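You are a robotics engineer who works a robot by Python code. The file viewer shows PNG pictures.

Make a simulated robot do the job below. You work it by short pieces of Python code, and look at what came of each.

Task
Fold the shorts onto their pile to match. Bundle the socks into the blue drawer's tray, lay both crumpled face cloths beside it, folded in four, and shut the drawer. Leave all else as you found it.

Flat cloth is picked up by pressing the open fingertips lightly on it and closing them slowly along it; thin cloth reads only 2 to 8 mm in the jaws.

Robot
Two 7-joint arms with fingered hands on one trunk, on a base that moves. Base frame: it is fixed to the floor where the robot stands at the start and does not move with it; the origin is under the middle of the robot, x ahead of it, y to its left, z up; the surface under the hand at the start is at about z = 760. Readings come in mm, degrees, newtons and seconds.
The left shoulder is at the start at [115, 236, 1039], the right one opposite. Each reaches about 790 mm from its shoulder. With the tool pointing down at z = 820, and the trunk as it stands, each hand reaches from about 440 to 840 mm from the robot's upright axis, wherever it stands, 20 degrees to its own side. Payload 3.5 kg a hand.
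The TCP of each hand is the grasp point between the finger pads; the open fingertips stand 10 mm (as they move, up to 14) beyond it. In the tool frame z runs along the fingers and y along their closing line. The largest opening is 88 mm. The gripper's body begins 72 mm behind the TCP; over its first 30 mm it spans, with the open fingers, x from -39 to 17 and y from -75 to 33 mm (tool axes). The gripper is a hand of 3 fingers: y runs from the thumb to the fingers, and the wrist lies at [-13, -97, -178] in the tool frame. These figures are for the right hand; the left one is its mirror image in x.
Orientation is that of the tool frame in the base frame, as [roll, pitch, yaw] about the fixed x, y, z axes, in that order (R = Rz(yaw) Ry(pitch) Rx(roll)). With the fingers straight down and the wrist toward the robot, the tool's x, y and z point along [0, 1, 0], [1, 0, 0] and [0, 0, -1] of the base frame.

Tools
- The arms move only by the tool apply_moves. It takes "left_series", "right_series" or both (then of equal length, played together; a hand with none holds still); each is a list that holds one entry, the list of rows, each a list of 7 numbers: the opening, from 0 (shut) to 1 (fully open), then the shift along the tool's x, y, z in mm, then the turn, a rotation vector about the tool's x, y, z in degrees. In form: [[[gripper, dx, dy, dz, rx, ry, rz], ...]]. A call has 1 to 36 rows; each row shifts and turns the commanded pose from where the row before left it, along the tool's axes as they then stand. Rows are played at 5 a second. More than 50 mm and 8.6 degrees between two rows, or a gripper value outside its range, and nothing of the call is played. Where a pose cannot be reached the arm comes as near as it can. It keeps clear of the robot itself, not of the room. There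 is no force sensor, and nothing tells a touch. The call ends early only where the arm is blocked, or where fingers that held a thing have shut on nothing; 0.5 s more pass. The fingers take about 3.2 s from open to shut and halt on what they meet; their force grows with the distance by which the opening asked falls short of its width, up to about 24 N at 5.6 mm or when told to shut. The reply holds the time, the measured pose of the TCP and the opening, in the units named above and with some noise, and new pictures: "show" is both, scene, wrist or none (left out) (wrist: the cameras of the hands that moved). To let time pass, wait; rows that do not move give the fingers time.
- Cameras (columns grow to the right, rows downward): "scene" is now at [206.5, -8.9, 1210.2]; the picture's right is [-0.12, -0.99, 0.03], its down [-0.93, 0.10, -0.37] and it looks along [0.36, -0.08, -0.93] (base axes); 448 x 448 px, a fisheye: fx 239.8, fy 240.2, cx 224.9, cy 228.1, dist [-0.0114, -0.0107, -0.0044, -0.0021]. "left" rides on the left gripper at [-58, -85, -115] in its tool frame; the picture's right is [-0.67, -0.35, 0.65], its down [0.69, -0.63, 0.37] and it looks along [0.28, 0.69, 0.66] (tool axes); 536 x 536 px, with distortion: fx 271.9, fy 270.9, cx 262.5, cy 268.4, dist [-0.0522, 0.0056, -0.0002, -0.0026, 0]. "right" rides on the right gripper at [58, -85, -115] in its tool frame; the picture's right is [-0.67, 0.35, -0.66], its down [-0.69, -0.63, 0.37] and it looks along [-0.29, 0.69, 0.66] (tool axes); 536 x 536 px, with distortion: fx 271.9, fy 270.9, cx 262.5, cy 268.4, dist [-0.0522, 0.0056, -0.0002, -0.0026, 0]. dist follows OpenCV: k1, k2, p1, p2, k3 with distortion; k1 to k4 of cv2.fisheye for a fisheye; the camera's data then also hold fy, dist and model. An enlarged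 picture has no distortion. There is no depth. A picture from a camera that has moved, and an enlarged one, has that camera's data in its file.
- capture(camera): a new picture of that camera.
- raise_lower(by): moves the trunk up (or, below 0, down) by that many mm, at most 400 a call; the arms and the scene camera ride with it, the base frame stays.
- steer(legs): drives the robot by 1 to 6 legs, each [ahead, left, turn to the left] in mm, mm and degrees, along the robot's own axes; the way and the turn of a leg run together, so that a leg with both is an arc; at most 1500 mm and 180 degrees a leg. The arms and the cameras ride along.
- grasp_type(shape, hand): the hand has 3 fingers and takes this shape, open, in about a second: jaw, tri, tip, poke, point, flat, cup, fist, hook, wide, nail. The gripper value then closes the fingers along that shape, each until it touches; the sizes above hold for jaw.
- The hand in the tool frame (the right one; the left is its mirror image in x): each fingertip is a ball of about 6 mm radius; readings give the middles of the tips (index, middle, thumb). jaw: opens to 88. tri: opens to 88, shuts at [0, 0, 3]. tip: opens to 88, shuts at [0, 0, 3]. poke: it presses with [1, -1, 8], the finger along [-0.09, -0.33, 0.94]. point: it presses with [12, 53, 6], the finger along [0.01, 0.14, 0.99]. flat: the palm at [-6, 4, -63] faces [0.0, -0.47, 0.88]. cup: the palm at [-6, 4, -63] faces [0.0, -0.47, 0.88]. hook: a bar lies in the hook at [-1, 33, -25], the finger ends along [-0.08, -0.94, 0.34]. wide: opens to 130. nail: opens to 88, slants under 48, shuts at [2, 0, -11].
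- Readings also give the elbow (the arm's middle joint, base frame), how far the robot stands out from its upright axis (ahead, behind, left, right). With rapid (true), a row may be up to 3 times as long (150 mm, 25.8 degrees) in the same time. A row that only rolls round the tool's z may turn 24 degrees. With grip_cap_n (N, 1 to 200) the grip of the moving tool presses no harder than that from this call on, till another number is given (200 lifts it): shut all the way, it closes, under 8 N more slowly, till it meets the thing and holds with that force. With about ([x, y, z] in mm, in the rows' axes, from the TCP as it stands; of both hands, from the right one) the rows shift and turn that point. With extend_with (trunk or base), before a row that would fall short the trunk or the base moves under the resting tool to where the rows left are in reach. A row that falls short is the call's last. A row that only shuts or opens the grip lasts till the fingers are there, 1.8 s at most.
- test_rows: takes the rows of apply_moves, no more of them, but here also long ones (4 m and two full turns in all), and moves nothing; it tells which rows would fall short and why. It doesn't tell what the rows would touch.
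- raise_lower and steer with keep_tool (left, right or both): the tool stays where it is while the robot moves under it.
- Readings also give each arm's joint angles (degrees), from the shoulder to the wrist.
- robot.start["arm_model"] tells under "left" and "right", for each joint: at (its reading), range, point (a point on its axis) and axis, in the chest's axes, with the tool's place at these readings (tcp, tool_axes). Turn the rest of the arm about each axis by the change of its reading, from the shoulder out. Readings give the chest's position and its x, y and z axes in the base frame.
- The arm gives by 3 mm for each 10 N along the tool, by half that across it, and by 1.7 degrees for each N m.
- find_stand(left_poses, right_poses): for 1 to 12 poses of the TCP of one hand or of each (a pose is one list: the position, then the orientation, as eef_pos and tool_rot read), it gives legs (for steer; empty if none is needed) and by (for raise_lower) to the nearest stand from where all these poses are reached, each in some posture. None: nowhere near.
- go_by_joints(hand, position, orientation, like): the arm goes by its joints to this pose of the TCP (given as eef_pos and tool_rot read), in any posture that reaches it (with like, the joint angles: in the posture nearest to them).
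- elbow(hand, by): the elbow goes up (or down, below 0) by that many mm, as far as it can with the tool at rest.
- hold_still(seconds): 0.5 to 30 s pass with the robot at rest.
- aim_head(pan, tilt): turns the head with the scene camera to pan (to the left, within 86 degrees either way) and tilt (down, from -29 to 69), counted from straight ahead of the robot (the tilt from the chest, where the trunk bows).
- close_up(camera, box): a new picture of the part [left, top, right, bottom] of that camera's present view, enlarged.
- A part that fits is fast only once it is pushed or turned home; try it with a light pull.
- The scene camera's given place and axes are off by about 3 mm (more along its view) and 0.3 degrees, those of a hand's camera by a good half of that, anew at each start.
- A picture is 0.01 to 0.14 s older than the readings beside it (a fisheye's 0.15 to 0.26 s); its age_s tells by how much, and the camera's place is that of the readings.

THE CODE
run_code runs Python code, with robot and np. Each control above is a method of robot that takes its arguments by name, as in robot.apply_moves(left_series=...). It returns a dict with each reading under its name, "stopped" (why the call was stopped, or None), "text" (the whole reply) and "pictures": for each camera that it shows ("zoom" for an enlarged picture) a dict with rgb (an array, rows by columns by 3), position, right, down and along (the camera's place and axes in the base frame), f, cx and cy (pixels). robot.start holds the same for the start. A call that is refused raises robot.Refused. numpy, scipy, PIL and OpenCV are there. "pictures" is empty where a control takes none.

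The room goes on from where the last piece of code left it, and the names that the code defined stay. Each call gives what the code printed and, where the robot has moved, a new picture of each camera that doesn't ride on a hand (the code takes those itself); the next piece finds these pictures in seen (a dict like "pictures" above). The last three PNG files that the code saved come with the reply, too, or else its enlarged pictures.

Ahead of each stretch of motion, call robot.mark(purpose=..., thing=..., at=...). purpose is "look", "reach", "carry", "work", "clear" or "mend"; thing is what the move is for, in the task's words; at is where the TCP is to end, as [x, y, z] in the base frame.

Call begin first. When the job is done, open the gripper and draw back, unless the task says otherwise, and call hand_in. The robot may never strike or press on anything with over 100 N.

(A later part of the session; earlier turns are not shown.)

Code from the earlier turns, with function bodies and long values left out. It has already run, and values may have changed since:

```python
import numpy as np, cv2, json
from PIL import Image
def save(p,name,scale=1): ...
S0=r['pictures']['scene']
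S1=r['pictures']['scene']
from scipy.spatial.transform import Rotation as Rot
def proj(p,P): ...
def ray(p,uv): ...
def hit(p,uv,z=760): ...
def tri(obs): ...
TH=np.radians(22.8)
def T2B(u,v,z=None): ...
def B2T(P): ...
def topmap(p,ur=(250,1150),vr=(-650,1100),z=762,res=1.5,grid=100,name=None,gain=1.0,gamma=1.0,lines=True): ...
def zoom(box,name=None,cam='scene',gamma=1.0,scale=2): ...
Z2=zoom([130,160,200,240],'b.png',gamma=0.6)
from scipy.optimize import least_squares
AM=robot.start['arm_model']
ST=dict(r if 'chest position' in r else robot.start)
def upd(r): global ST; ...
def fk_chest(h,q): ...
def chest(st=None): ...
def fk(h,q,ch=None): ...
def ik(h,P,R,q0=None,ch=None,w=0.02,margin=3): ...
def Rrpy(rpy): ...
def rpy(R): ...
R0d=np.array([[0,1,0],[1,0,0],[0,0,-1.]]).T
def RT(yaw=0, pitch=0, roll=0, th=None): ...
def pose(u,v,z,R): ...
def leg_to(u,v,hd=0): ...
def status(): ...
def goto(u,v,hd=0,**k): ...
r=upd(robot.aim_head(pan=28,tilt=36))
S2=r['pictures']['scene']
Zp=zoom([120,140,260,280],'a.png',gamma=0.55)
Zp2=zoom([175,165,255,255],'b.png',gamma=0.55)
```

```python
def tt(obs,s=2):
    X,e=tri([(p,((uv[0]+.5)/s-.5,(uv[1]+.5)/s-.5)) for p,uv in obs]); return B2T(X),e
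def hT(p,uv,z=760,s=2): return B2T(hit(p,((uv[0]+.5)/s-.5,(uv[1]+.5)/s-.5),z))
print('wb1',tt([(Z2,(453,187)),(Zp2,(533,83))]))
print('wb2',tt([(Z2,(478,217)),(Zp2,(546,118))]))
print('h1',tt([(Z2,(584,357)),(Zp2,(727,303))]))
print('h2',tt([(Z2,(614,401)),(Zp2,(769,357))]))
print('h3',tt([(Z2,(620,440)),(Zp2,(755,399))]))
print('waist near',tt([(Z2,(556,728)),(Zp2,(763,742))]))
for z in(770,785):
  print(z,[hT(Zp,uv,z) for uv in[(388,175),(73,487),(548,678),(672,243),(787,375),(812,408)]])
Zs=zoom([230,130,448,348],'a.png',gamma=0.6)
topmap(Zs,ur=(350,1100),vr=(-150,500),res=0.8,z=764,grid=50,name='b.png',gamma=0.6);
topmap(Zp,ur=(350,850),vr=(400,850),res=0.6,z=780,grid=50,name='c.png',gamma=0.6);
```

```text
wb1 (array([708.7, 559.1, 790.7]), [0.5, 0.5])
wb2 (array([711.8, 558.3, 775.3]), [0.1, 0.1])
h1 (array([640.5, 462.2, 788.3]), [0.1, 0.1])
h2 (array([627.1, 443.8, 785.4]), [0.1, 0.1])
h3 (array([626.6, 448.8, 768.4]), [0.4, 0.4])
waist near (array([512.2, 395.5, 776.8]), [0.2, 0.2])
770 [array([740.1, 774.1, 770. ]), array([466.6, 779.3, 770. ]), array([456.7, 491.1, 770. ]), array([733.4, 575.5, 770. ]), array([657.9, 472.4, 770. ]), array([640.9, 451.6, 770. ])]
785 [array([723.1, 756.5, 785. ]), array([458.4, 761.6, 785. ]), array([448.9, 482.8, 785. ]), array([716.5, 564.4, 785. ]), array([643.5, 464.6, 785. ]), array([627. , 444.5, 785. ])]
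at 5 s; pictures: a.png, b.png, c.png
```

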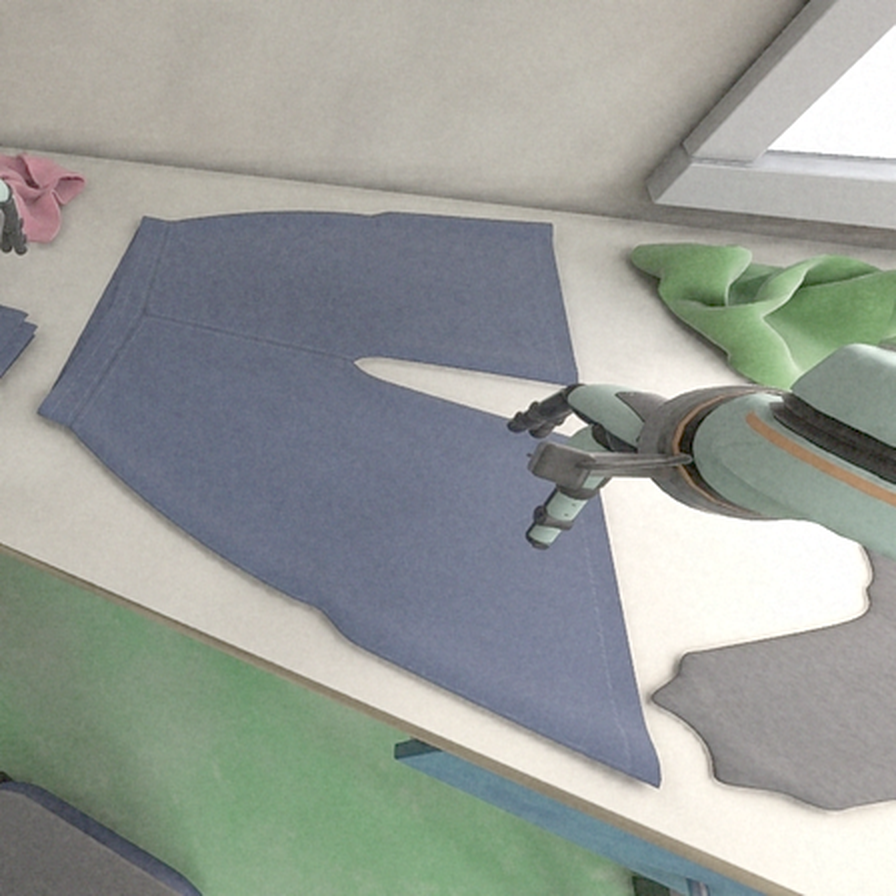

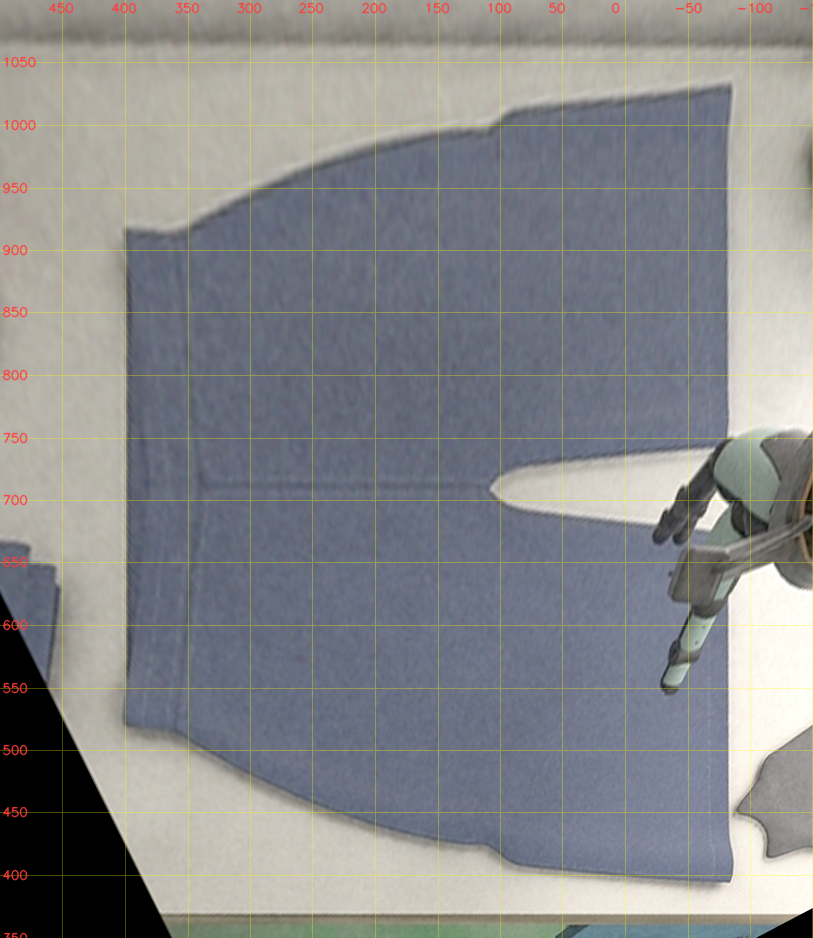

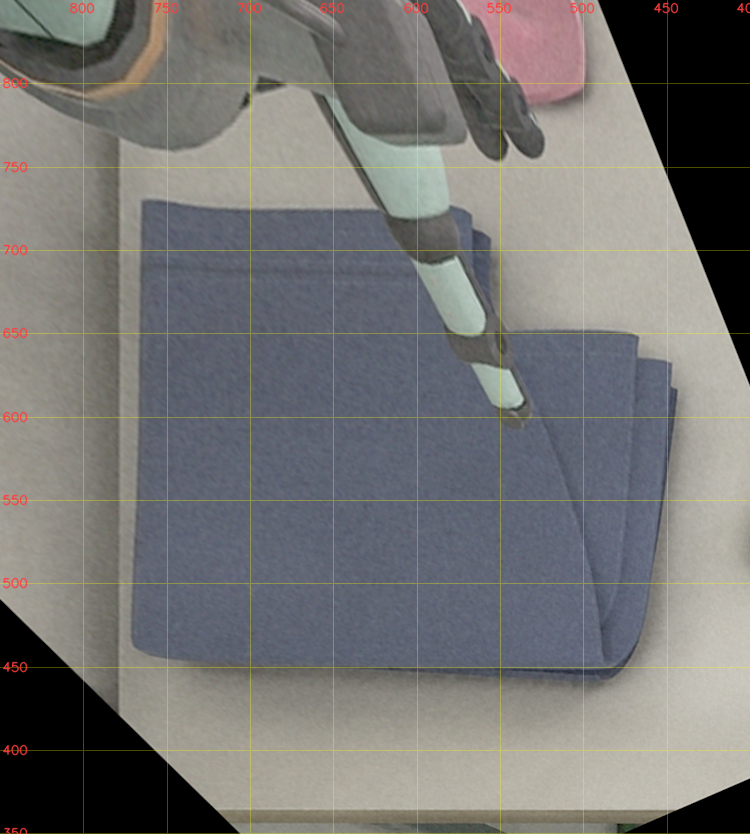

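```python
from scipy.spatial.transform import Slerp
from scipy.interpolate import PchipInterpolator
CMD={}
def sync(hs=('left','right'),keepg=True):
    for h in hs:
        g=CMD[h][2] if (keepg and h in CMD) else min(1,ST[h+'_finger_gap']/87.5)
        CMD[h]=[np.array(ST[h+'_eef_pos'],float),Rrpy(ST[h+'_tool_rot']),g]
sync(keepg=False)
TIPS={'left':{},'right':{}}
def W(u,v,z,R=None,g=None): return [T2B(u,v,z),R,g]
def cur(h): return B2T(CMD[h][0])
def plan(speed=40,rot=7.5,ease=True,n=None,gs=0.07,smooth=True,**hands):
    hands={h:w for h,w in hands.items() if w}
    K=len(next(iter(hands.values()))); full={}
    for h,w in hands.items():
        assert len(w)==K
        L=[CMD[h]]
        for p,R,g in w: L.append([L[-1][0] if p is None else np.array(p,float),L[-1][1] if R is None else R,L[-1][2] if g is None else g])
        full[h]=L
    d=[]
    for i in range(K):
        d.append(max(1e-3,*[max(np.linalg.norm(L[i+1][0]-L[i][0])/speed,np.degrees(Rot.from_matrix(L[i][1].T@L[i+1][1]).magnitude())/rot,abs(L[i+1][2]-L[i][2])/gs) for L in full.values()]))
    s=np.r_[0,np.cumsum(d)]
    N=n or int(np.ceil(s[-1]+(2 if ease and s[-1]>1.5 else 0)))
    while True:
        if ease and N>=4:
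            wv=np.ones(N); wv[0]=wv[-1]=0.35; wv[1]=wv[-2]=0.75 if N>5 else 1
        else: wv=np.ones(N)
        t=np.clip(np.cumsum(wv)/wv.sum()*s[-1],0,s[-1]); out={}; ok=True
        for h,L in full.items():
            PP=np.array([l[0] for l in L])
            P=PchipInterpolator(s,PP)(t) if (smooth and K>1) else np.stack([np.interp(t,s,PP[:,j]) for j in range(3)],1)
            Rs=Slerp(s,Rot.from_matrix([l[1] for l in L]))(t).as_matrix(); G=np.interp(t,s,[l[2] for l in L])
            p,R=L[0][0],L[0][1]; rows=[]
            for i in range(N):
                dp=R.T@(P[i]-p); dr=np.degrees(Rot.from_matrix(R.T@Rs[i]).as_rotvec())
                if np.linalg.norm(dp)>49.5 or np.linalg.norm(dr)>8.5: ok=False
                rows.append([float(np.clip(G[i],0,1))]+[float(a) for a in dp]+[float(a) for a in dr]); p,R=P[i],Rs[i]
            out[h]=(rows,L[-1],P,Rs)
        if ok: return out
        N+=1
def test(**k):
    pl=plan(**k); 
    r=robot.test_rows(**{h+'_series':[v[0][:36]] for h,v in pl.items()}); print(len(next(iter(pl.values()))[0]),'rows:',r['text']); return r
def move(show=None,cap=None,quiet=False,extra=0,**k):
    pl=plan(**k)
    for h,v in pl.items():
        for _ in range(extra): v[0].append([v[0][-1][0],0,0,0,0,0,0])
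    N=len(next(iter(pl.values()))[0])
    for a in range(0,N,36):
        kw={h+'_series':[v[0][a:a+36]] for h,v in pl.items()}
        if show and a+36>=N: kw['show']=show
        if cap: kw['grip_cap_n']=cap
        r=upd(robot.apply_moves(**kw))
        if r['stopped']: break
    for h,v in pl.items():
        CMD[h]=list(v[1]); TIPS[h][round(ST[h+'_finger_gap'],1)]=ST[h+'_fingertips']
        e=B2T(np.array(ST[h+'_eef_pos'])-CMD[h][0]); er=np.degrees(Rot.from_matrix(CMD[h][1].T@Rrpy(ST[h+'_tool_rot'])).magnitude())
        if not quiet: print(h,'at',B2T(ST[h+'_eef_pos']),'err',e,round(er,1),'gap',ST[h+'_finger_gap'],'tips',ST[h+'_fingertips'],'elbow',B2T(ST[h+'_elbow']),'t',ST['clock'])
    if r['stopped']:
        print('STOPPED',r['stopped']); print(r['text'][:400]); sync(tuple(pl))
    return r
test(left=[W(540,368,800,RT(),0.6)],right=[W(428,-50,800,RT(),0.6)])
test(left=[W(540,368,770,RT(0,20),0.6)],right=[W(428,-50,770,RT(0,0),0.6)])
```

```text
8 rows: right hand would fall short: row 7, 8 (row 7: joint 4, 5 at its end (1 is at the shoulder); short by 5.0 mm and 0.0 degrees; another posture of the arm reaches the last pose; with extend_with the robot looks for a place from which the rows are in reach)
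left fingertips at the last pose, as now bent (base frame): [[402.0, 563.0, 799.0], [397.0, 576.0, 798.0], [308.0, 529.0, 800.0]]
right fingertips at the last pose, as now bent (base frame): [[456.0, 143.0, 799.0], [463.0, 130.0, 798.0], [367.0, 100.0, 800.0]]
8 rows: right hand would fall short: row 6, 7, 8 (row 6: joint 5 at its end (1 is at the shoulder); short by 8.0 mm and 0.0 degrees; another posture of the arm reaches the last pose; with extend_with the robot looks for a place from which the rows are in reach)
left fingertips at the last pose, as now bent (base frame): [[399.0, 562.0, 786.0], [395.0, 575.0, 786.0], [311.0, 530.0, 753.0]]
right fingertips at the last pose, as now bent (base frame): [[456.0, 143.0, 770.0], [463.0, 130.0, 769.0], [367.0, 100.0, 770.0]]
at 5 s; pictures: scene
```

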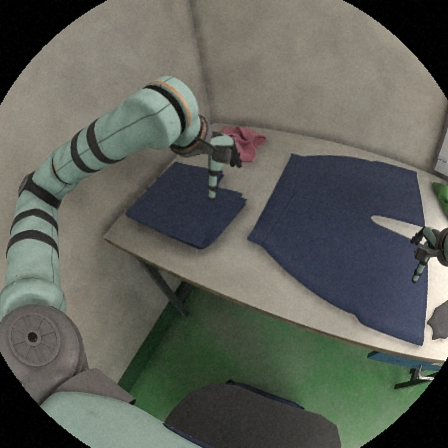

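```python
def chest_at(u0,v0,hd=0,dz=0,dx=0):
    cp,cR=chest(); x,y,h=ST['robot x, y, heading']
    Rz=lambda a:Rot.from_euler('z',a,degrees=True).as_matrix()
    lp=Rz(-h)@(cp-np.array([x,y,0]))+np.array([dx,0,dz]); lR=Rz(-h)@cR; H=np.degrees(TH)+hd
    return Rz(H)@lp+T2B(u0,v0,0),Rz(H)@lR
def chain(h,seq,q=None):
    q=np.array(ST[h+'_joint angles']) if q is None else q
    for (u,v,z,R,st) in seq:
        ch=chest_at(*st); q,e=ik(h,T2B(u,v,z),R,q,ch); q,e=ik(h,T2B(u,v,z),R,q,ch,w=0.005)
        print(h,(u,v,z),st,'e %.0f'%e,q.round(0),'elb',B2T(fk(h,q,ch)[2][3]).round(0))
    return q
A=(250,150);B=(-60,150)
chain('right',[(900,-30,830,RT(),A),(1005,-55,770,RT(),A),(850,-55,990,RT(0,25),A),(560,-55,990,RT(0,25),B),(430,-55,790,RT(0,35),B)])
chain('left',[(800,400,850,RT(),A),(890,365,770,RT(),A),(850,365,870,RT(0,25),A),(560,365,870,RT(0,25),B),(540,365,790,RT(0,35),B)])
for k,z in (('right',0),):
  rng=np.random.default_rng(0); rg=np.array(AM[k]['range'])
  for i in range(8):
    ch=chest_at(-60,150); q,e=ik(k,T2B(430,-55,790),RT(0,35),rng.uniform(rg[:,0],rg[:,1])*0.7,ch,w=0.001); print(round(e),q.round(0),B2T(fk(k,q,ch)[2][3]).round(0))
```

```text
right (900, -30, 830) (250, 150) e 0 [ 119.   58. -115.   94. -125.   50. -116.] elb [ 619. -219. 1140.]
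right (1005, -55, 770) (250, 150) e 0 [ 102.   42. -104.   52. -105.   43. -148.] elb [ 656. -164. 1045.]
right (850, -55, 990) (250, 150) e 0 [ 117.   82.  -92.  124. -157.   73. -113.] elb [ 537. -309. 1153.]
right (560, -55, 990) (-60, 150) e 0 [ 117.   80.  -92.  119. -156.   71. -114.] elb [ 236. -302. 1151.]
right (430, -55, 790) (-60, 150) e 79 [   4.   40.   -0.  131. -161.   43. -169.] elb [  15. -283.  798.]
left (800, 400, 850) (250, 150) e 0 [ 61.  72. -38. 119.  81. -93.  86.] elb [525. 635. 990.]
left (890, 365, 770) (250, 150) e 0 [ 65.  53. -46.  94.  66. -83.  75.] elb [578. 568. 934.]
left (850, 365, 870) (250, 150) e 0 [ 55.  62. -36. 122.  45. -86.  90.] elb [532. 613. 935.]
left (560, 365, 870) (-60, 150) e 0 [ 57.  61. -37. 118.  44. -84.  87.] elb [231. 606. 935.]
left (540, 365, 790) (-60, 150) e 0 [ 43.  57. -42. 118.  11. -72.  96.] elb [187. 608. 882.]
270 [ 48.  -0.   5.   5. -25. 115. -44.] [214. -54. 785.]
79 [   4.   40.   -0.  131. -161.   43. -169.] [  15. -283.  798.]
65 [ 115.  -20.  144.  135.   47. -128.  -67.] [ 289.  104. 1014.]
0 [ 12.  32. -18. 138.   5. -74.  64.] [  47. -239.  767.]
0 [  9.  20. -12. 138.   6. -70.  49.] [  26. -187.  744.]
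0 [  6. -19.   5. 138.  18. -64.  -3.] [  6.   7. 745.]
79 [   4.   40.   -0.  131. -161.   43. -169.] [  15. -283.  798.]
79 [   4.   40.   -0.  131. -161.   43. -169.] [  15. -283.  798.]
at 5 s; pictures: none, as the robot has not moved
```

```python
ch=chest()
tgt=T2B(600,-30,950)
qR,e=ik('right',tgt,RT(),[70,70,-45,120,-80,-95,80],ch,w=0.01); print(qR,e,B2T(fk('right',qR)[2]))
def handpts(h):
    s=1 if h=='right' else -1
    return np.array([[0,55,10],[0,-55,10],[s*58,-85,-115],[s*80,-100,-115],[0,33,-90],[-s*39,-75,-90],[0,-97,-178.]])
def jpath(h,qa,qb,n=11):
    for t in np.linspace(0,1,n):
        q=np.array(qa)*(1-t)+np.array(qb)*t; p,R,pts=fk(h,q); hp=handpts(h)@R.T+p
        print(round(t,1),B2T(p),'minz',hp[:,2].min().round(),'wrist',B2T(pts[5]))
jpath('right',ST['right_joint angles'],qR)
q2=chain('right',[(900,-30,830,RT(),A),(1005,-55,770,RT(),A),(850,-55,990,RT(0,25),A),(560,-55,990,RT(0,25),B),(430,-55,790,RT(0,35),B),(430,-55,790,RT(0,55),B)],qR)
```

```text
[  78.    64.2  -35.9  106.5   95.2 -109.9   86.4] 0.008855555416296403 [[  92.2   19.9 1031.1]
 [ 115.1  -42.8 1040.2]
 [ 175.1 -109.7 1030.3]
 [ 335.6 -248.8 1018.1]
 [ 405.7 -193.5 1053.3]
 [ 503.1  -42.7 1127.8]
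 [ 536.1  -42.7 1084. ]]
0.0 [548.8   9.  845.8] minz 836.0 wrist [ 451.5   -3.6 1023.5]
0.1 [518.7  99.4 859.6] minz 835.0 wrist [ 457.3    9.7 1030.9]
0.2 [508.  174.8 916.6] minz 877.0 wrist [ 462.8   20.1 1039.9]
0.3 [526.  214.2 997. ] minz 950.0 wrist [ 468.    27.2 1050.2]
0.4 [ 569.   209.1 1071.4] minz 996.0 wrist [ 473.3   30.4 1061.5]
0.5 [ 622.6  166.7 1114.3] minz 1046.0 wrist [ 478.7   29.5 1073.5]
0.6 [ 667.7  105.9 1115. ] minz 1014.0 wrist [ 484.2   24.2 1085.7]
0.7 [ 689.1   47.3 1080.3] minz 998.0 wrist [ 489.7   14.4 1097.7]
0.8 [ 681.2    4.8 1028.9] minz 999.0 wrist [ 494.9   -0.1 1109. ]
0.9 [648.  -19.  980.9] minz 956.0 wrist [ 499.5  -19.2 1119.2]
1.0 [600. -30. 950.] minz 940.0 wrist [ 503.1  -42.7 1127.8]
right (900, -30, 830) (250, 150) e 0 [ 72.  50. -44.  93.  73. -94.  79.] elb [ 605. -243.  953.]
right (1005, -55, 770) (250, 150) e 0 [ 80.  36. -47.  51.  66. -69.  50.] elb [ 639. -169.  953.]
right (850, -55, 990) (250, 150) e 0 [  72.   67.  -33.  122.   68. -100.   92.] elb [ 566. -306. 1006.]
right (560, -55, 990) (-60, 150) e 0 [ 73.  65. -34. 118.  66. -97.  89.] elb [ 263. -299. 1003.]
right (430, -55, 790) (-60, 150) e 0 [ 37.  66. -52. 140.   7. -90. 113.] elb [ 154. -338.  902.]
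right (430, -55, 790) (-60, 150) e 0 [ 33.  63. -61. 133. -27. -90. 126.] elb [ 138. -332.  879.]
at 5 s; pictures: none, as the robot has not moved
```

```python
def gbj(h,u,v,z,R,like):
    q,e=ik(h,T2B(u,v,z),R,like,w=0.01)
    r=upd(robot.go_by_joints(hand=h,position=[float(a) for a in T2B(u,v,z)],orientation=[float(a) for a in rpy(R)],like=[float(a) for a in q])); sync((h,)); status(); return r
robot.mark(purpose="reach", thing="shorts", at=list(T2B(1005,-55,770)))
try:
    r=gbj('right',680,0,930,RT(),qR)
except robot.Refused as e: print('refused',e)
```

```text
t 9.6 stop None base uv [  3.8 193. ] hd -0.1 chest z 1040.8 [-127.0, 327.0]
  left [510.6 424.5 954.1] [-179.9, 0.1, 112.9] gap 87.5 q [75.5, 79.5, -35.1, 128.0, 104.2, -108.6, 98.8]
  right [680.4  -0.3 930.1] [-179.9, -0.1, 112.7] gap 87.8 q [84.0, 51.5, -40.1, 86.0, 84.9, -103.3, 75.6]
at 10 s; pictures: scene
```

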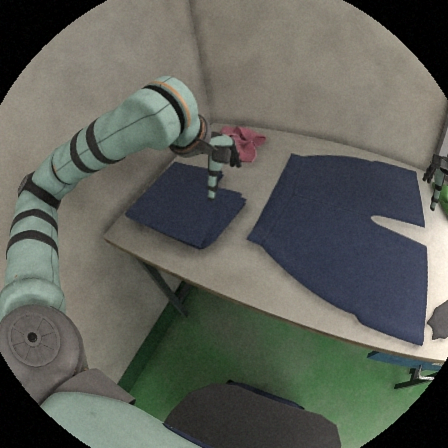

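```python
print('drawer bl',tt([(S0,(298,528)),(S1,(594,661)),(S2,(735,715))]))
print('handle L',tt([(S0,(421,482)),(S1,(721,708))]))
print('handle R',tt([(S0,(503,440)),(S1,(800,717))]))
# base top corners, in the robot's own frame
def to_robot(p,xyh):
    Rz=Rot.from_euler('z',-xyh[2],degrees=True).as_matrix(); q=dict(p)
    q['position']=Rz@(np.array(p['position'])-[xyh[0],xyh[1],0])
    for k in('right','down','along'): q[k]=Rz@np.array(p[k])
    return q
a=to_robot(S0,[1.2,-2.3,.1]); b=to_robot(S1,[1.2,-2.3,.1]); c=to_robot(S2,ST['robot x, y, heading'])
print(tri([(a,(545/2,625/2)),(c,(643/2,828/2))]), tri([(a,(320/2,637/2)),(c,(408/2,775/2)),(b,(470/2,758/2))]))
Zb=zoom([140,330,380,448],'a.png',gamma=0.6)
```

```text
drawer bl (array([382.8,  -0.4, 622.1]), [3.8, 2.7, 1.2])
handle L (array([ 329.9, -153.5,  733.5]), [2.0, 2.0])
handle R (array([ 336.3, -262. ,  713.4]), [0.9, 0.9])
(array([ 198. , -240.6,  213. ]), [2.8, 2.8]) (array([190.7,  93.4, 934.1]), [39.8, 9.2, 30.6])
at 10 s; pictures: a.png
```

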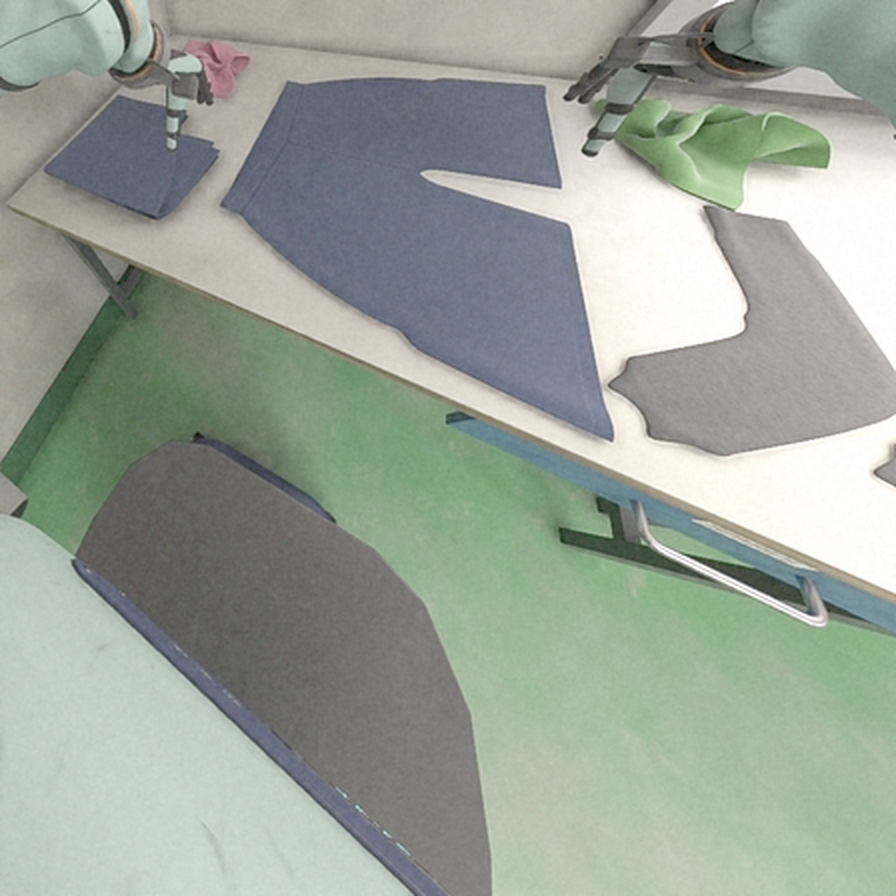

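```python
for uv in [(150,385),(200,389),(250,386),(300,373)]:
    print([hit(a,uv,z)[:2] for z in (1000,760,620,215)])
print(chain('right',[(1005,-55,770,RT(),(u0,130)) for u0 in (190,210,230)]))
print(chain('left',[(890,365,770,RT(),(u0,130)) for u0 in (190,210,230)]))
```

```text
[array([147. ,  58.8]), array([ 80.5, 133.9]), array([ 41.7, 177.7]), array([-70.6, 304.4])]
[array([141.9,  14.8]), array([69.5, 39.6]), array([27.3, 54.1]), array([-94.9,  96. ])]
[array([139.2, -28.2]), array([ 63.8, -52.5]), array([ 19.8, -66.6]), array([-107.4, -107.6])]
[array([141.8, -74.2]), array([  69.3, -151. ]), array([  27. , -195.8]), array([ -95.4, -325.3])]
right (1005, -55, 770) (190, 130) e 18 [ 95.  21. -73.  11.  92. -47.  27.] elb [602. -86. 994.]
right (1005, -55, 770) (210, 130) e 3 [ 96.  21. -80.  11. 101. -50.  27.] elb [622. -85. 995.]
right (1005, -55, 770) (230, 130) e 0 [ 96.  34. -87.  38.  92. -51.  47.] elb [ 641. -152. 1011.]
[ 95.9  34.3 -86.5  38.2  92.2 -50.6  47.3]
left (890, 365, 770) (190, 130) e 0 [ 73.  50. -50.  75.  68. -73.  62.] elb [544. 522. 951.]
left (890, 365, 770) (210, 130) e 0 [ 71.  53. -50.  82.  68. -75.  66.] elb [554. 537. 950.]
left (890, 365, 770) (230, 130) e 0 [ 69.  55. -50.  88.  68. -76.  70.] elb [563. 550. 950.]
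[ 68.6  55.3 -50.   87.9  67.7 -76.4  69.7]
at 10 s; pictures: none, as the robot has not moved
```

```python
robot.mark(purpose="reach", thing="shorts", at=list(T2B(1005,-55,770)))
r=goto(240,150); sync()
r=upd(robot.aim_head(pan=0,tilt=32))
if not r['stopped']:
    r=move(left=[W(888,368,800,RT(),0.55)],right=[W(1003,-52,800,RT(),0.55)],show='both')
    P=r['pictures']; print(P.keys())
    save(P['left'],'l.png',1.5); save(P['right'],'r.png',1.5)
    Zs=zoom([90,90,360,360]); topmap(Zs,ur=(350,1100),vr=(-200,500),res=0.8,z=764,grid=50,name='b.png',gamma=0.6);
```

```text
t 17.1 stop stopped in leg 1: the robot was blocked; the commanded pose is now the measured one base uv [210.2 157.2] hd 0.2 chest z 1040.6 [-127.0, 328.0]
  left [723.1 386.8 953.7] [-179.9, 0.0, 113.0] gap 87.5 q [75.5, 79.6, -35.0, 128.0, 104.2, -108.6, 98.8]
  right [893.6 -37.7 929.4] [-179.9, -0.1, 112.8] gap 87.8 q [84.0, 51.5, -40.1, 86.1, 85.0, -103.4, 75.6]
left at [886.3 368.6 802.4] err [-1.7  0.6  2.4] 0.2 gap 47.9 tips [[-5.2, 30.1, 3.4], [8.6, 31.1, 3.0], [0.0, -29.2, 2.0]] elbow [560.8 557.2 946. ] t 21.3
right at [1002.2  -51.4  800.2] err [-0.8  0.6  0.2] 0.1 gap 47.5 tips [[4.7, 30.5, 2.6], [-8.9, 30.1, 2.3], [-0.5, -30.1, 3.2]] elbow [ 620.3 -129.5  980. ] t 21.3
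dict_keys(['scene', 'right', 'left'])
at 21 s; pictures: scene, l.png, r.png, b.png
```

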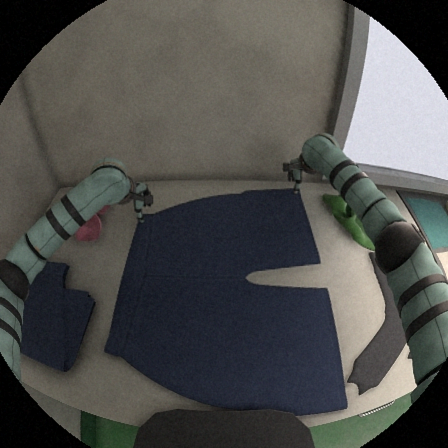

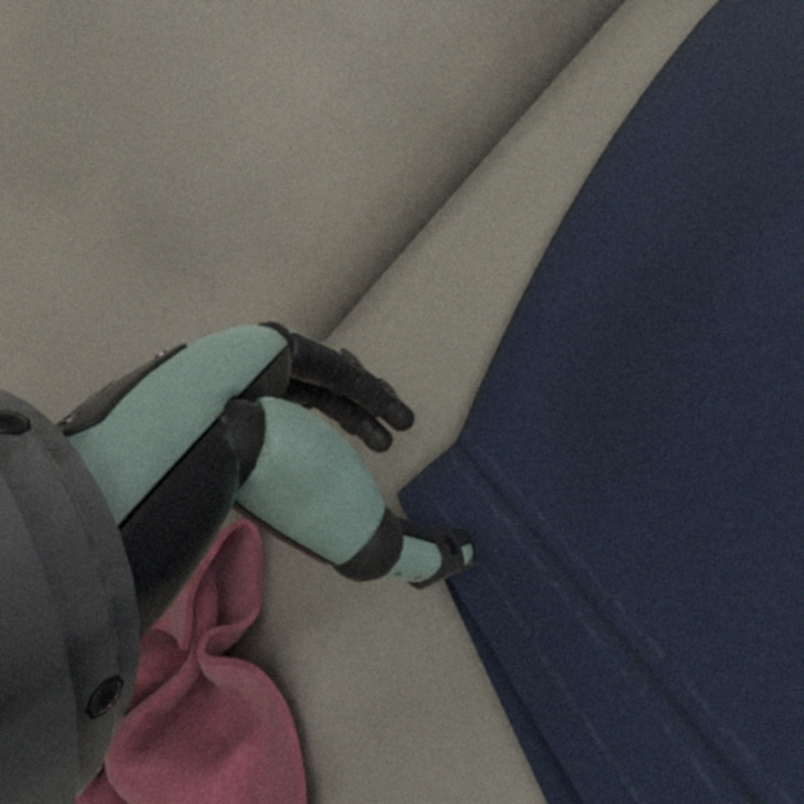

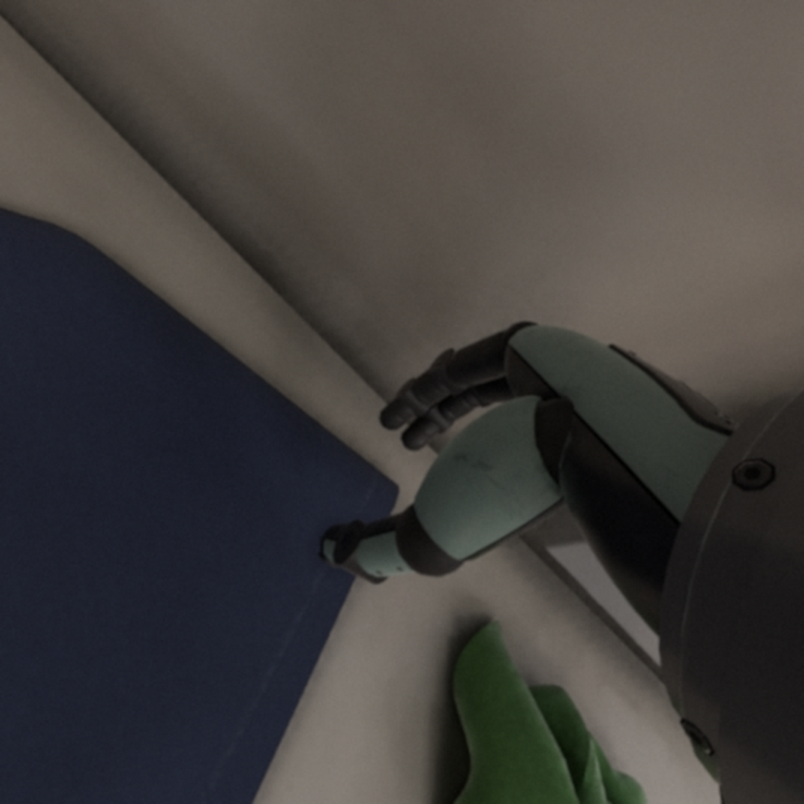

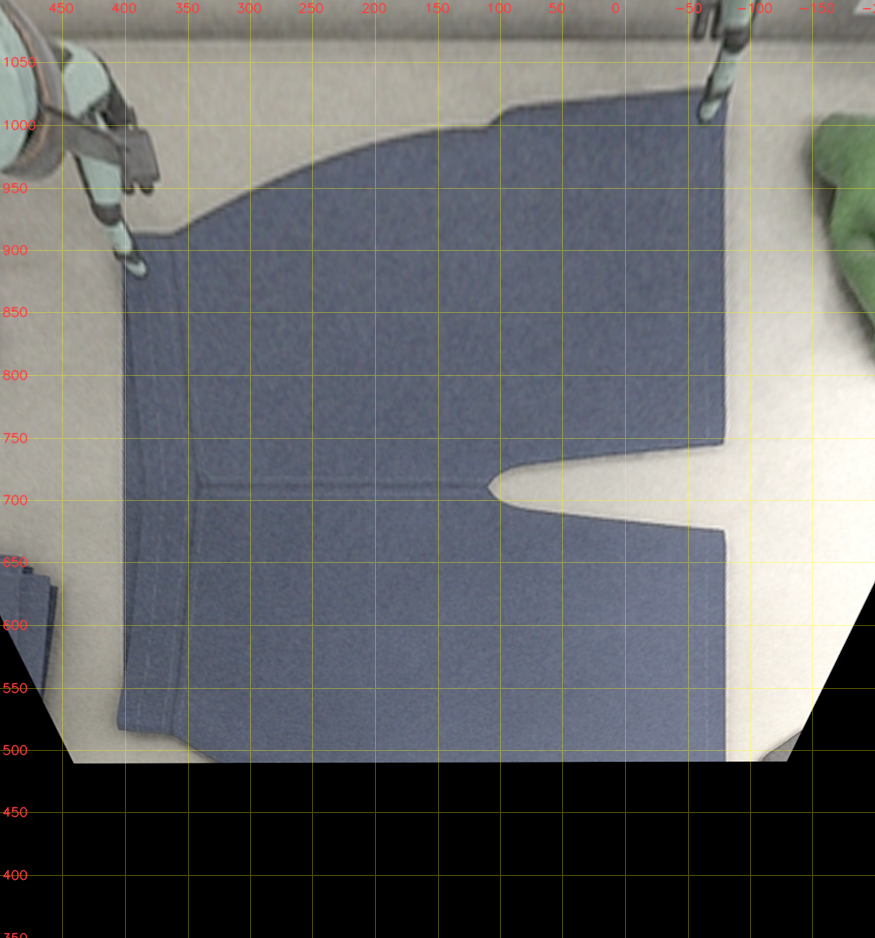

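```python
S3=P['scene']; PL,PR=P['left'],P['right']
Zb2=zoom([110,330,340,448],'a.png',gamma=0.6)
d=to_robot(Zb2,ST['robot x, y, heading']); e_=to_robot(Zb,[3.8*np.cos(TH)-193*np.sin(TH),3.8*np.sin(TH)+193*np.cos(TH),22.7])
print(d['position'],e_['position'],a['position'])
topmap(PL,ur=(780,1020),vr=(240,480),res=0.4,z=764,grid=20,name='l.png',gamma=0.6);
topmap(PR,ur=(880,1120),vr=(-160,80),res=0.4,z=764,grid=20,name='r.png',gamma=0.6);
```

```text
[ 232.5   -2.1 1233.9] [ 212.    41.9 1231.6] [ 205.3   -7.  1210.2]
at 21 s; pictures: a.png, l.png, r.png
```

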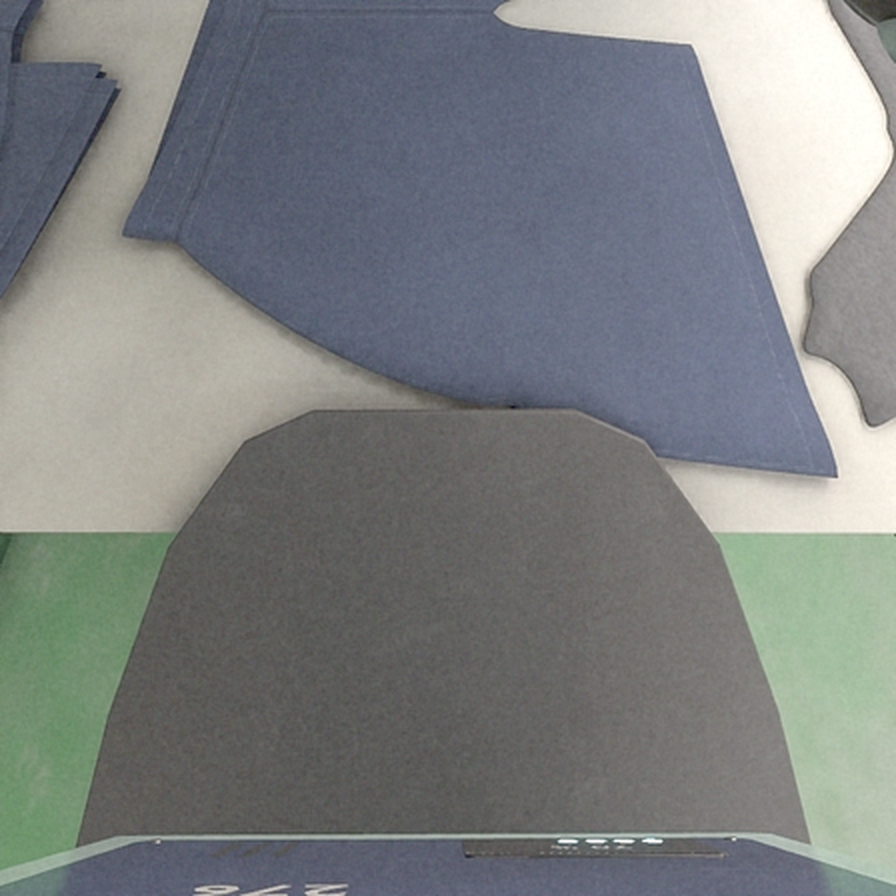

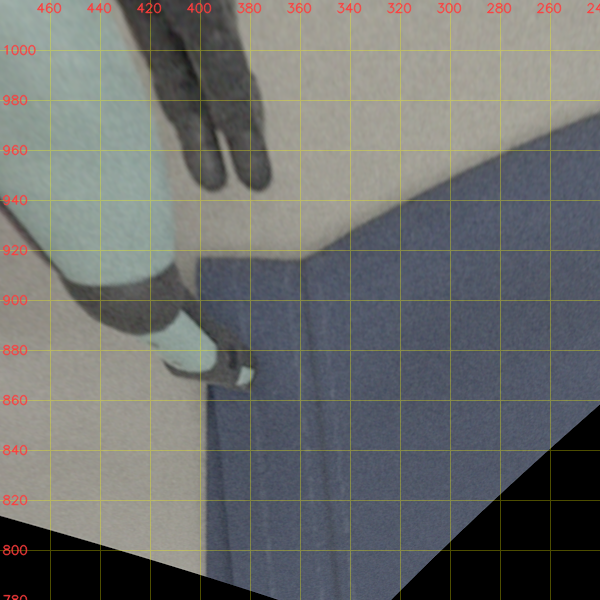

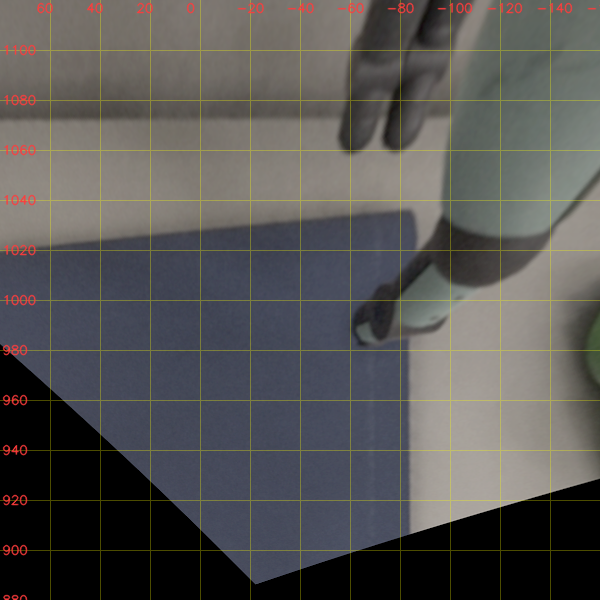

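```python
for u1,u2 in [((577,410),(378,550)),((645,441),(427,601)),((720,546),(472,712)),((245,441),(128,464))]:
    print(tri([(d,(u1[0]/2,u1[1]/2)),(e_,(u2[0]/2,u2[1]/2))]))
Zs2=zoom([120,170,330,260])
print('waist far', tri([(PL,(399/1.5,494/1.5)),(S2,(583/2,308/2))])[0], B2T(tri([(PL,(399/1.5,494/1.5)),(S2,(583/2,308/2))])[0]))
print('hem far', B2T(tri([(PR,(397/1.5,486/1.5)),(S2,(833/2,343/2))])[0]))
```

```text
(array([209.4, -84.6, 775.8]), [2.4, 2.4])
(array([ 196.7, -123.3,  777.6]), [1.6, 1.6])
(array([ 154.5, -156.7,  772.5]), [2.1, 2.1])
(array([ 229.4,    3. , 1298.6]), [23.0, 23.0])
waist far [689.8 724.9 761.7] [916.8 400.9 761.7]
hem far [1037.2  -86.5  762.6]
at 21 s; pictures: 033_zoom.png
```

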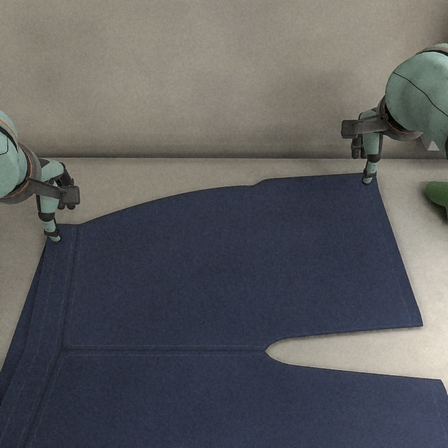

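```python
status()
test(left=[W(893,370,772)],right=[W(1009,-54,772)])
r=move(left=[W(894,370,771)],right=[W(1009,-54,772)],speed=10,show='wrist')
status()
def wr(r,hs=('left','right'),box=None,gamma=0.6):
    ims=[]
    for h in hs:
        b=box or ([170,230,390,450] if h=='left' else [146,230,366,450])
        Z=zoom(b,cam=h); ims.append(((np.asarray(Z['rgb'])/255.)**gamma*255).astype(np.uint8))
    Image.fromarray(np.hstack(ims)).save('w.png')
wr(r)
```

```text
t 21.3 stop None base uv [210.  157.2] hd 0.2 chest z 1040.7 [-127.0, 328.0]
  left [886.3 368.6 802.4] [-179.9, 0.0, 113.0] gap 47.9 q [69.8, 50.9, -42.9, 87.9, 69.6, -86.6, 71.0]
  right [1002.2  -51.4  800.2] [-180.0, 0.0, 112.9] gap 47.5 q [86.9, 31.4, -42.6, 37.2, 66.7, -68.2, 40.2]
1 rows: every row is in reach
left fingertips at the last pose, as now bent (base frame): [[708.0, 694.0, 771.0], [702.0, 707.0, 771.0], [651.0, 675.0, 771.0]]
right fingertips at the last pose, as now bent (base frame): [[976.0, 358.0, 769.0], [981.0, 345.0, 769.0], [923.0, 330.0, 769.0]]
left at [892.6 370.5 773.5] err [-1.4  0.5  2.5] 0.2 gap 48.2 tips [[-5.2, 30.1, 3.4], [8.6, 31.1, 3.0], [-0.1, -31.2, 2.7]] elbow [559.4 551.3 933. ] t 23.3
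right at [1009.1  -53.3  772. ] err [0.1 0.7 0. ] 0.1 gap 47.5 tips [[4.7, 30.5, 2.6], [-8.9, 30.1, 2.3], [-0.5, -30.1, 3.2]] elbow [ 623.5 -103.7  980. ] t 23.3
t 23.3 stop None base uv [210.  157.2] hd 0.2 chest z 1040.7 [-127.0, 328.0]
  left [892.6 370.5 773.5] [-179.9, 0.1, 113.0] gap 48.2 q [68.0, 48.9, -43.7, 84.5, 65.9, -82.1, 68.4]
  right [1009.1  -53.3  772. ] [-179.9, 0.0, 112.8] gap 47.5 q [88.4, 26.7, -42.6, 25.3, 66.0, -60.4, 32.2]
at 23 s; pictures: scene, w.png
```

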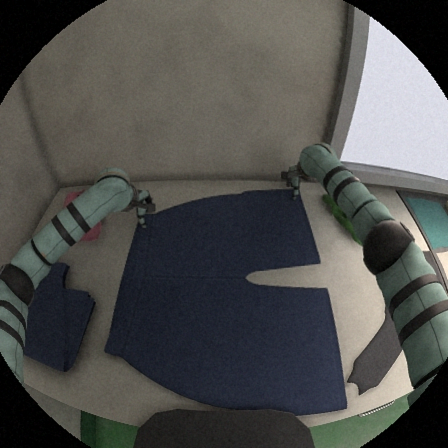

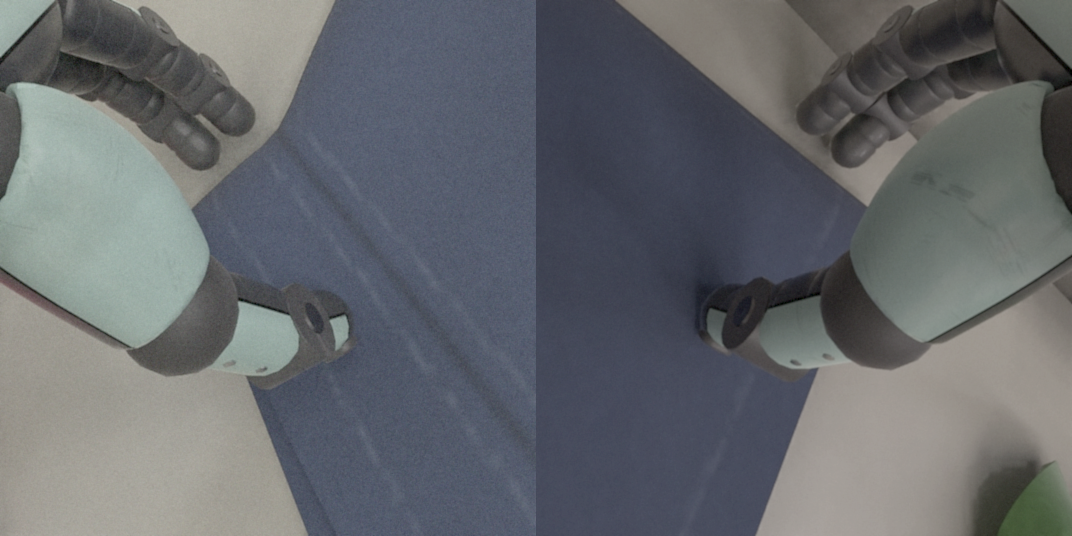

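```python
r=move(left=[W(893,370,766.5)],right=[W(1009,-54,769)],n=1)
r=move(left=[W(893,370,764.5)],right=[W(1009,-54,767)],n=1)
wr(r)
```

```text
left at [891.4 370.3 771.7] err [-1.6  0.3  5.2] 0.3 gap 48.2 tips [[-5.2, 30.1, 3.4], [8.6, 31.1, 3.0], [-0.6, -29.3, 1.8]] elbow [559.4 551.3 932. ] t 24.0
right at [1007.3  -53.2  770.9] err [-1.7  0.8  1.9] 0.1 gap 47.2 tips [[4.7, 30.5, 2.6], [-8.9, 30.1, 2.3], [-0.5, -30.1, 3.2]] elbow [ 623.1 -104.7  979. ] t 24.0
left at [891.3 370.4 771.3] err [-1.7  0.4  6.8] 0.4 gap 48.2 tips [[-5.2, 30.1, 3.4], [8.6, 31.1, 3.0], [-0.6, -29.3, 1.8]] elbow [559.9 550.  931. ] t 24.5
right at [1006.8  -53.2  770.6] err [-2.2  0.8  3.6] 0.2 gap 47.9 tips [[4.7, 30.5, 2.6], [-8.9, 30.1, 2.3], [0.0, -29.9, 2.2]] elbow [ 623.  -102.4  980. ] t 24.5
at 25 s; pictures: scene, w.png
```

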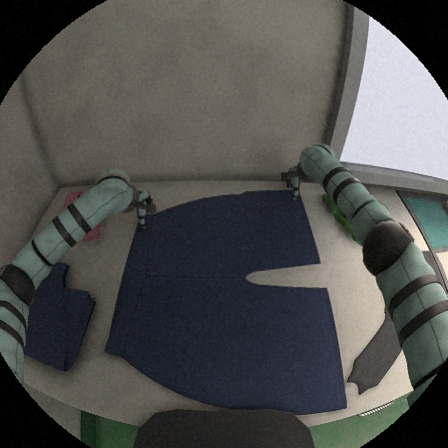

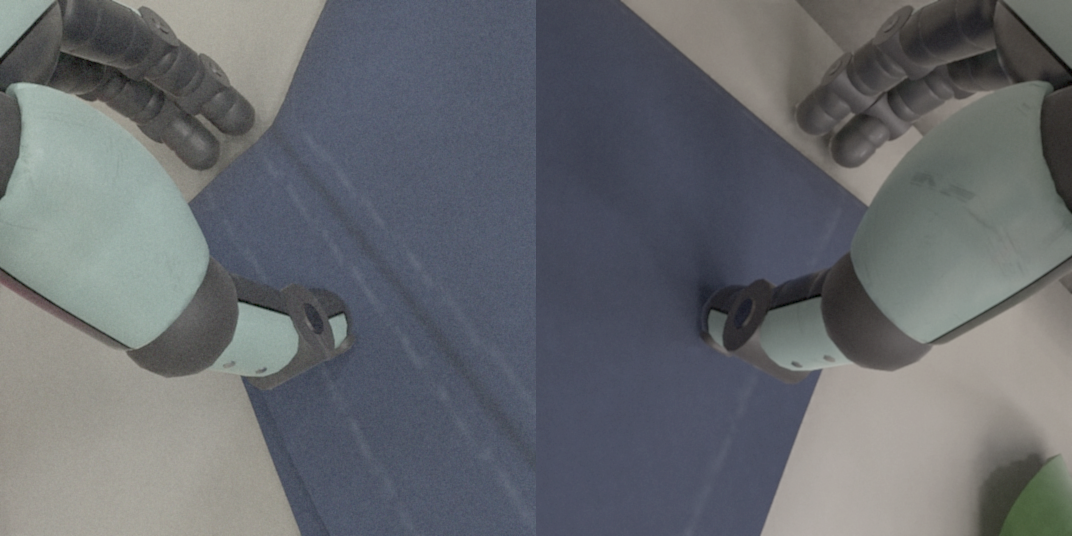

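```python
r=move(left=[W(891,370,767.5,None,0.5),W(873,370,767.5,None,0.0)],right=[W(1007,-54,769,None,0.5),W(989,-54,769,None,0.0)],gs=0.045,ease=False,smooth=False,extra=2,show='wrist')
wr(r)
```

```text
left at [871.8 369.1 771.7] err [-1.2 -0.9  4.2] 0.3 gap 6.9 tips [[-12.3, 6.6, 1.7], [9.0, 9.8, 1.8], [-1.9, -1.5, -1.0]] elbow [549.2 563.2 929. ] t 28.0
right at [986.  -53.8 770.3] err [-3.   0.2  1.3] 0.1 gap 5.3 tips [[7.4, 7.5, 2.0], [-8.5, 7.5, 1.9], [1.2, -2.6, 1.2]] elbow [ 609.9 -149.   956. ] t 28.0
at 28 s; pictures: scene, w.png
```

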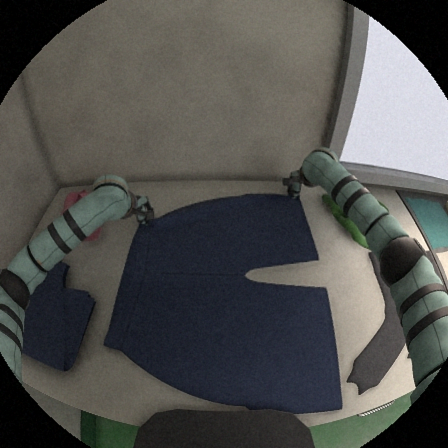

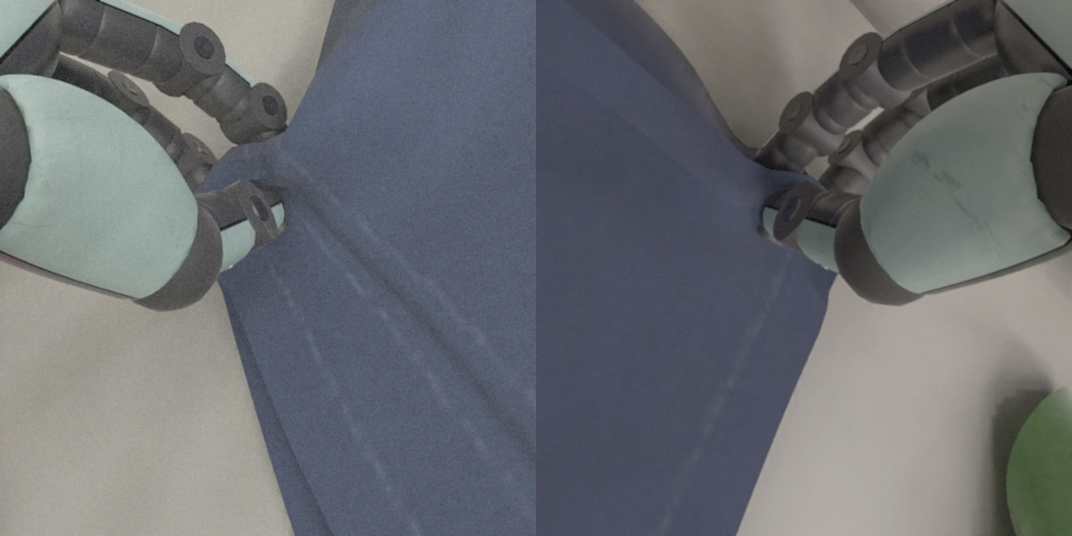

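```python
Zs=zoom([90,170,370,448]); topmap(Zs,ur=(350,1100),vr=(-200,500),res=0.8,z=764,grid=50,name='b.png',gamma=0.6);
robot.mark(purpose="work", thing="shorts", at=list(T2B(830,-54,985)))
r=move(left=[W(866,370,800,RT(0,4)),W(825,370,868,RT(0,20))],right=[W(975,-54,830,RT(0,4)),W(835,-54,985,RT(0,20))],speed=28,show='wrist')
wr(r)
Zs=zoom([60,100,400,440],'a.png',gamma=0.6)
```

```text
left at [823.9 369.4 870.5] err [-1.1 -0.6  2.5] 0.2 gap 3.3 tips [[-7.7, 7.6, 3.4], [9.8, 9.8, 3.8], [2.1, 0.9, -1.2]] elbow [508.6 613.9 946. ] t 30.8
right at [830.9 -53.4 985.5] err [-4.1  0.6  0.5] 0.3 gap 4.0 tips [[6.2, 6.9, 3.0], [-9.9, 7.7, 1.9], [0.2, -2.9, 1.2]] elbow [ 539.2 -293.9 1009. ] t 30.8
at 32 s; pictures: scene, b.png, w.png, a.png
```

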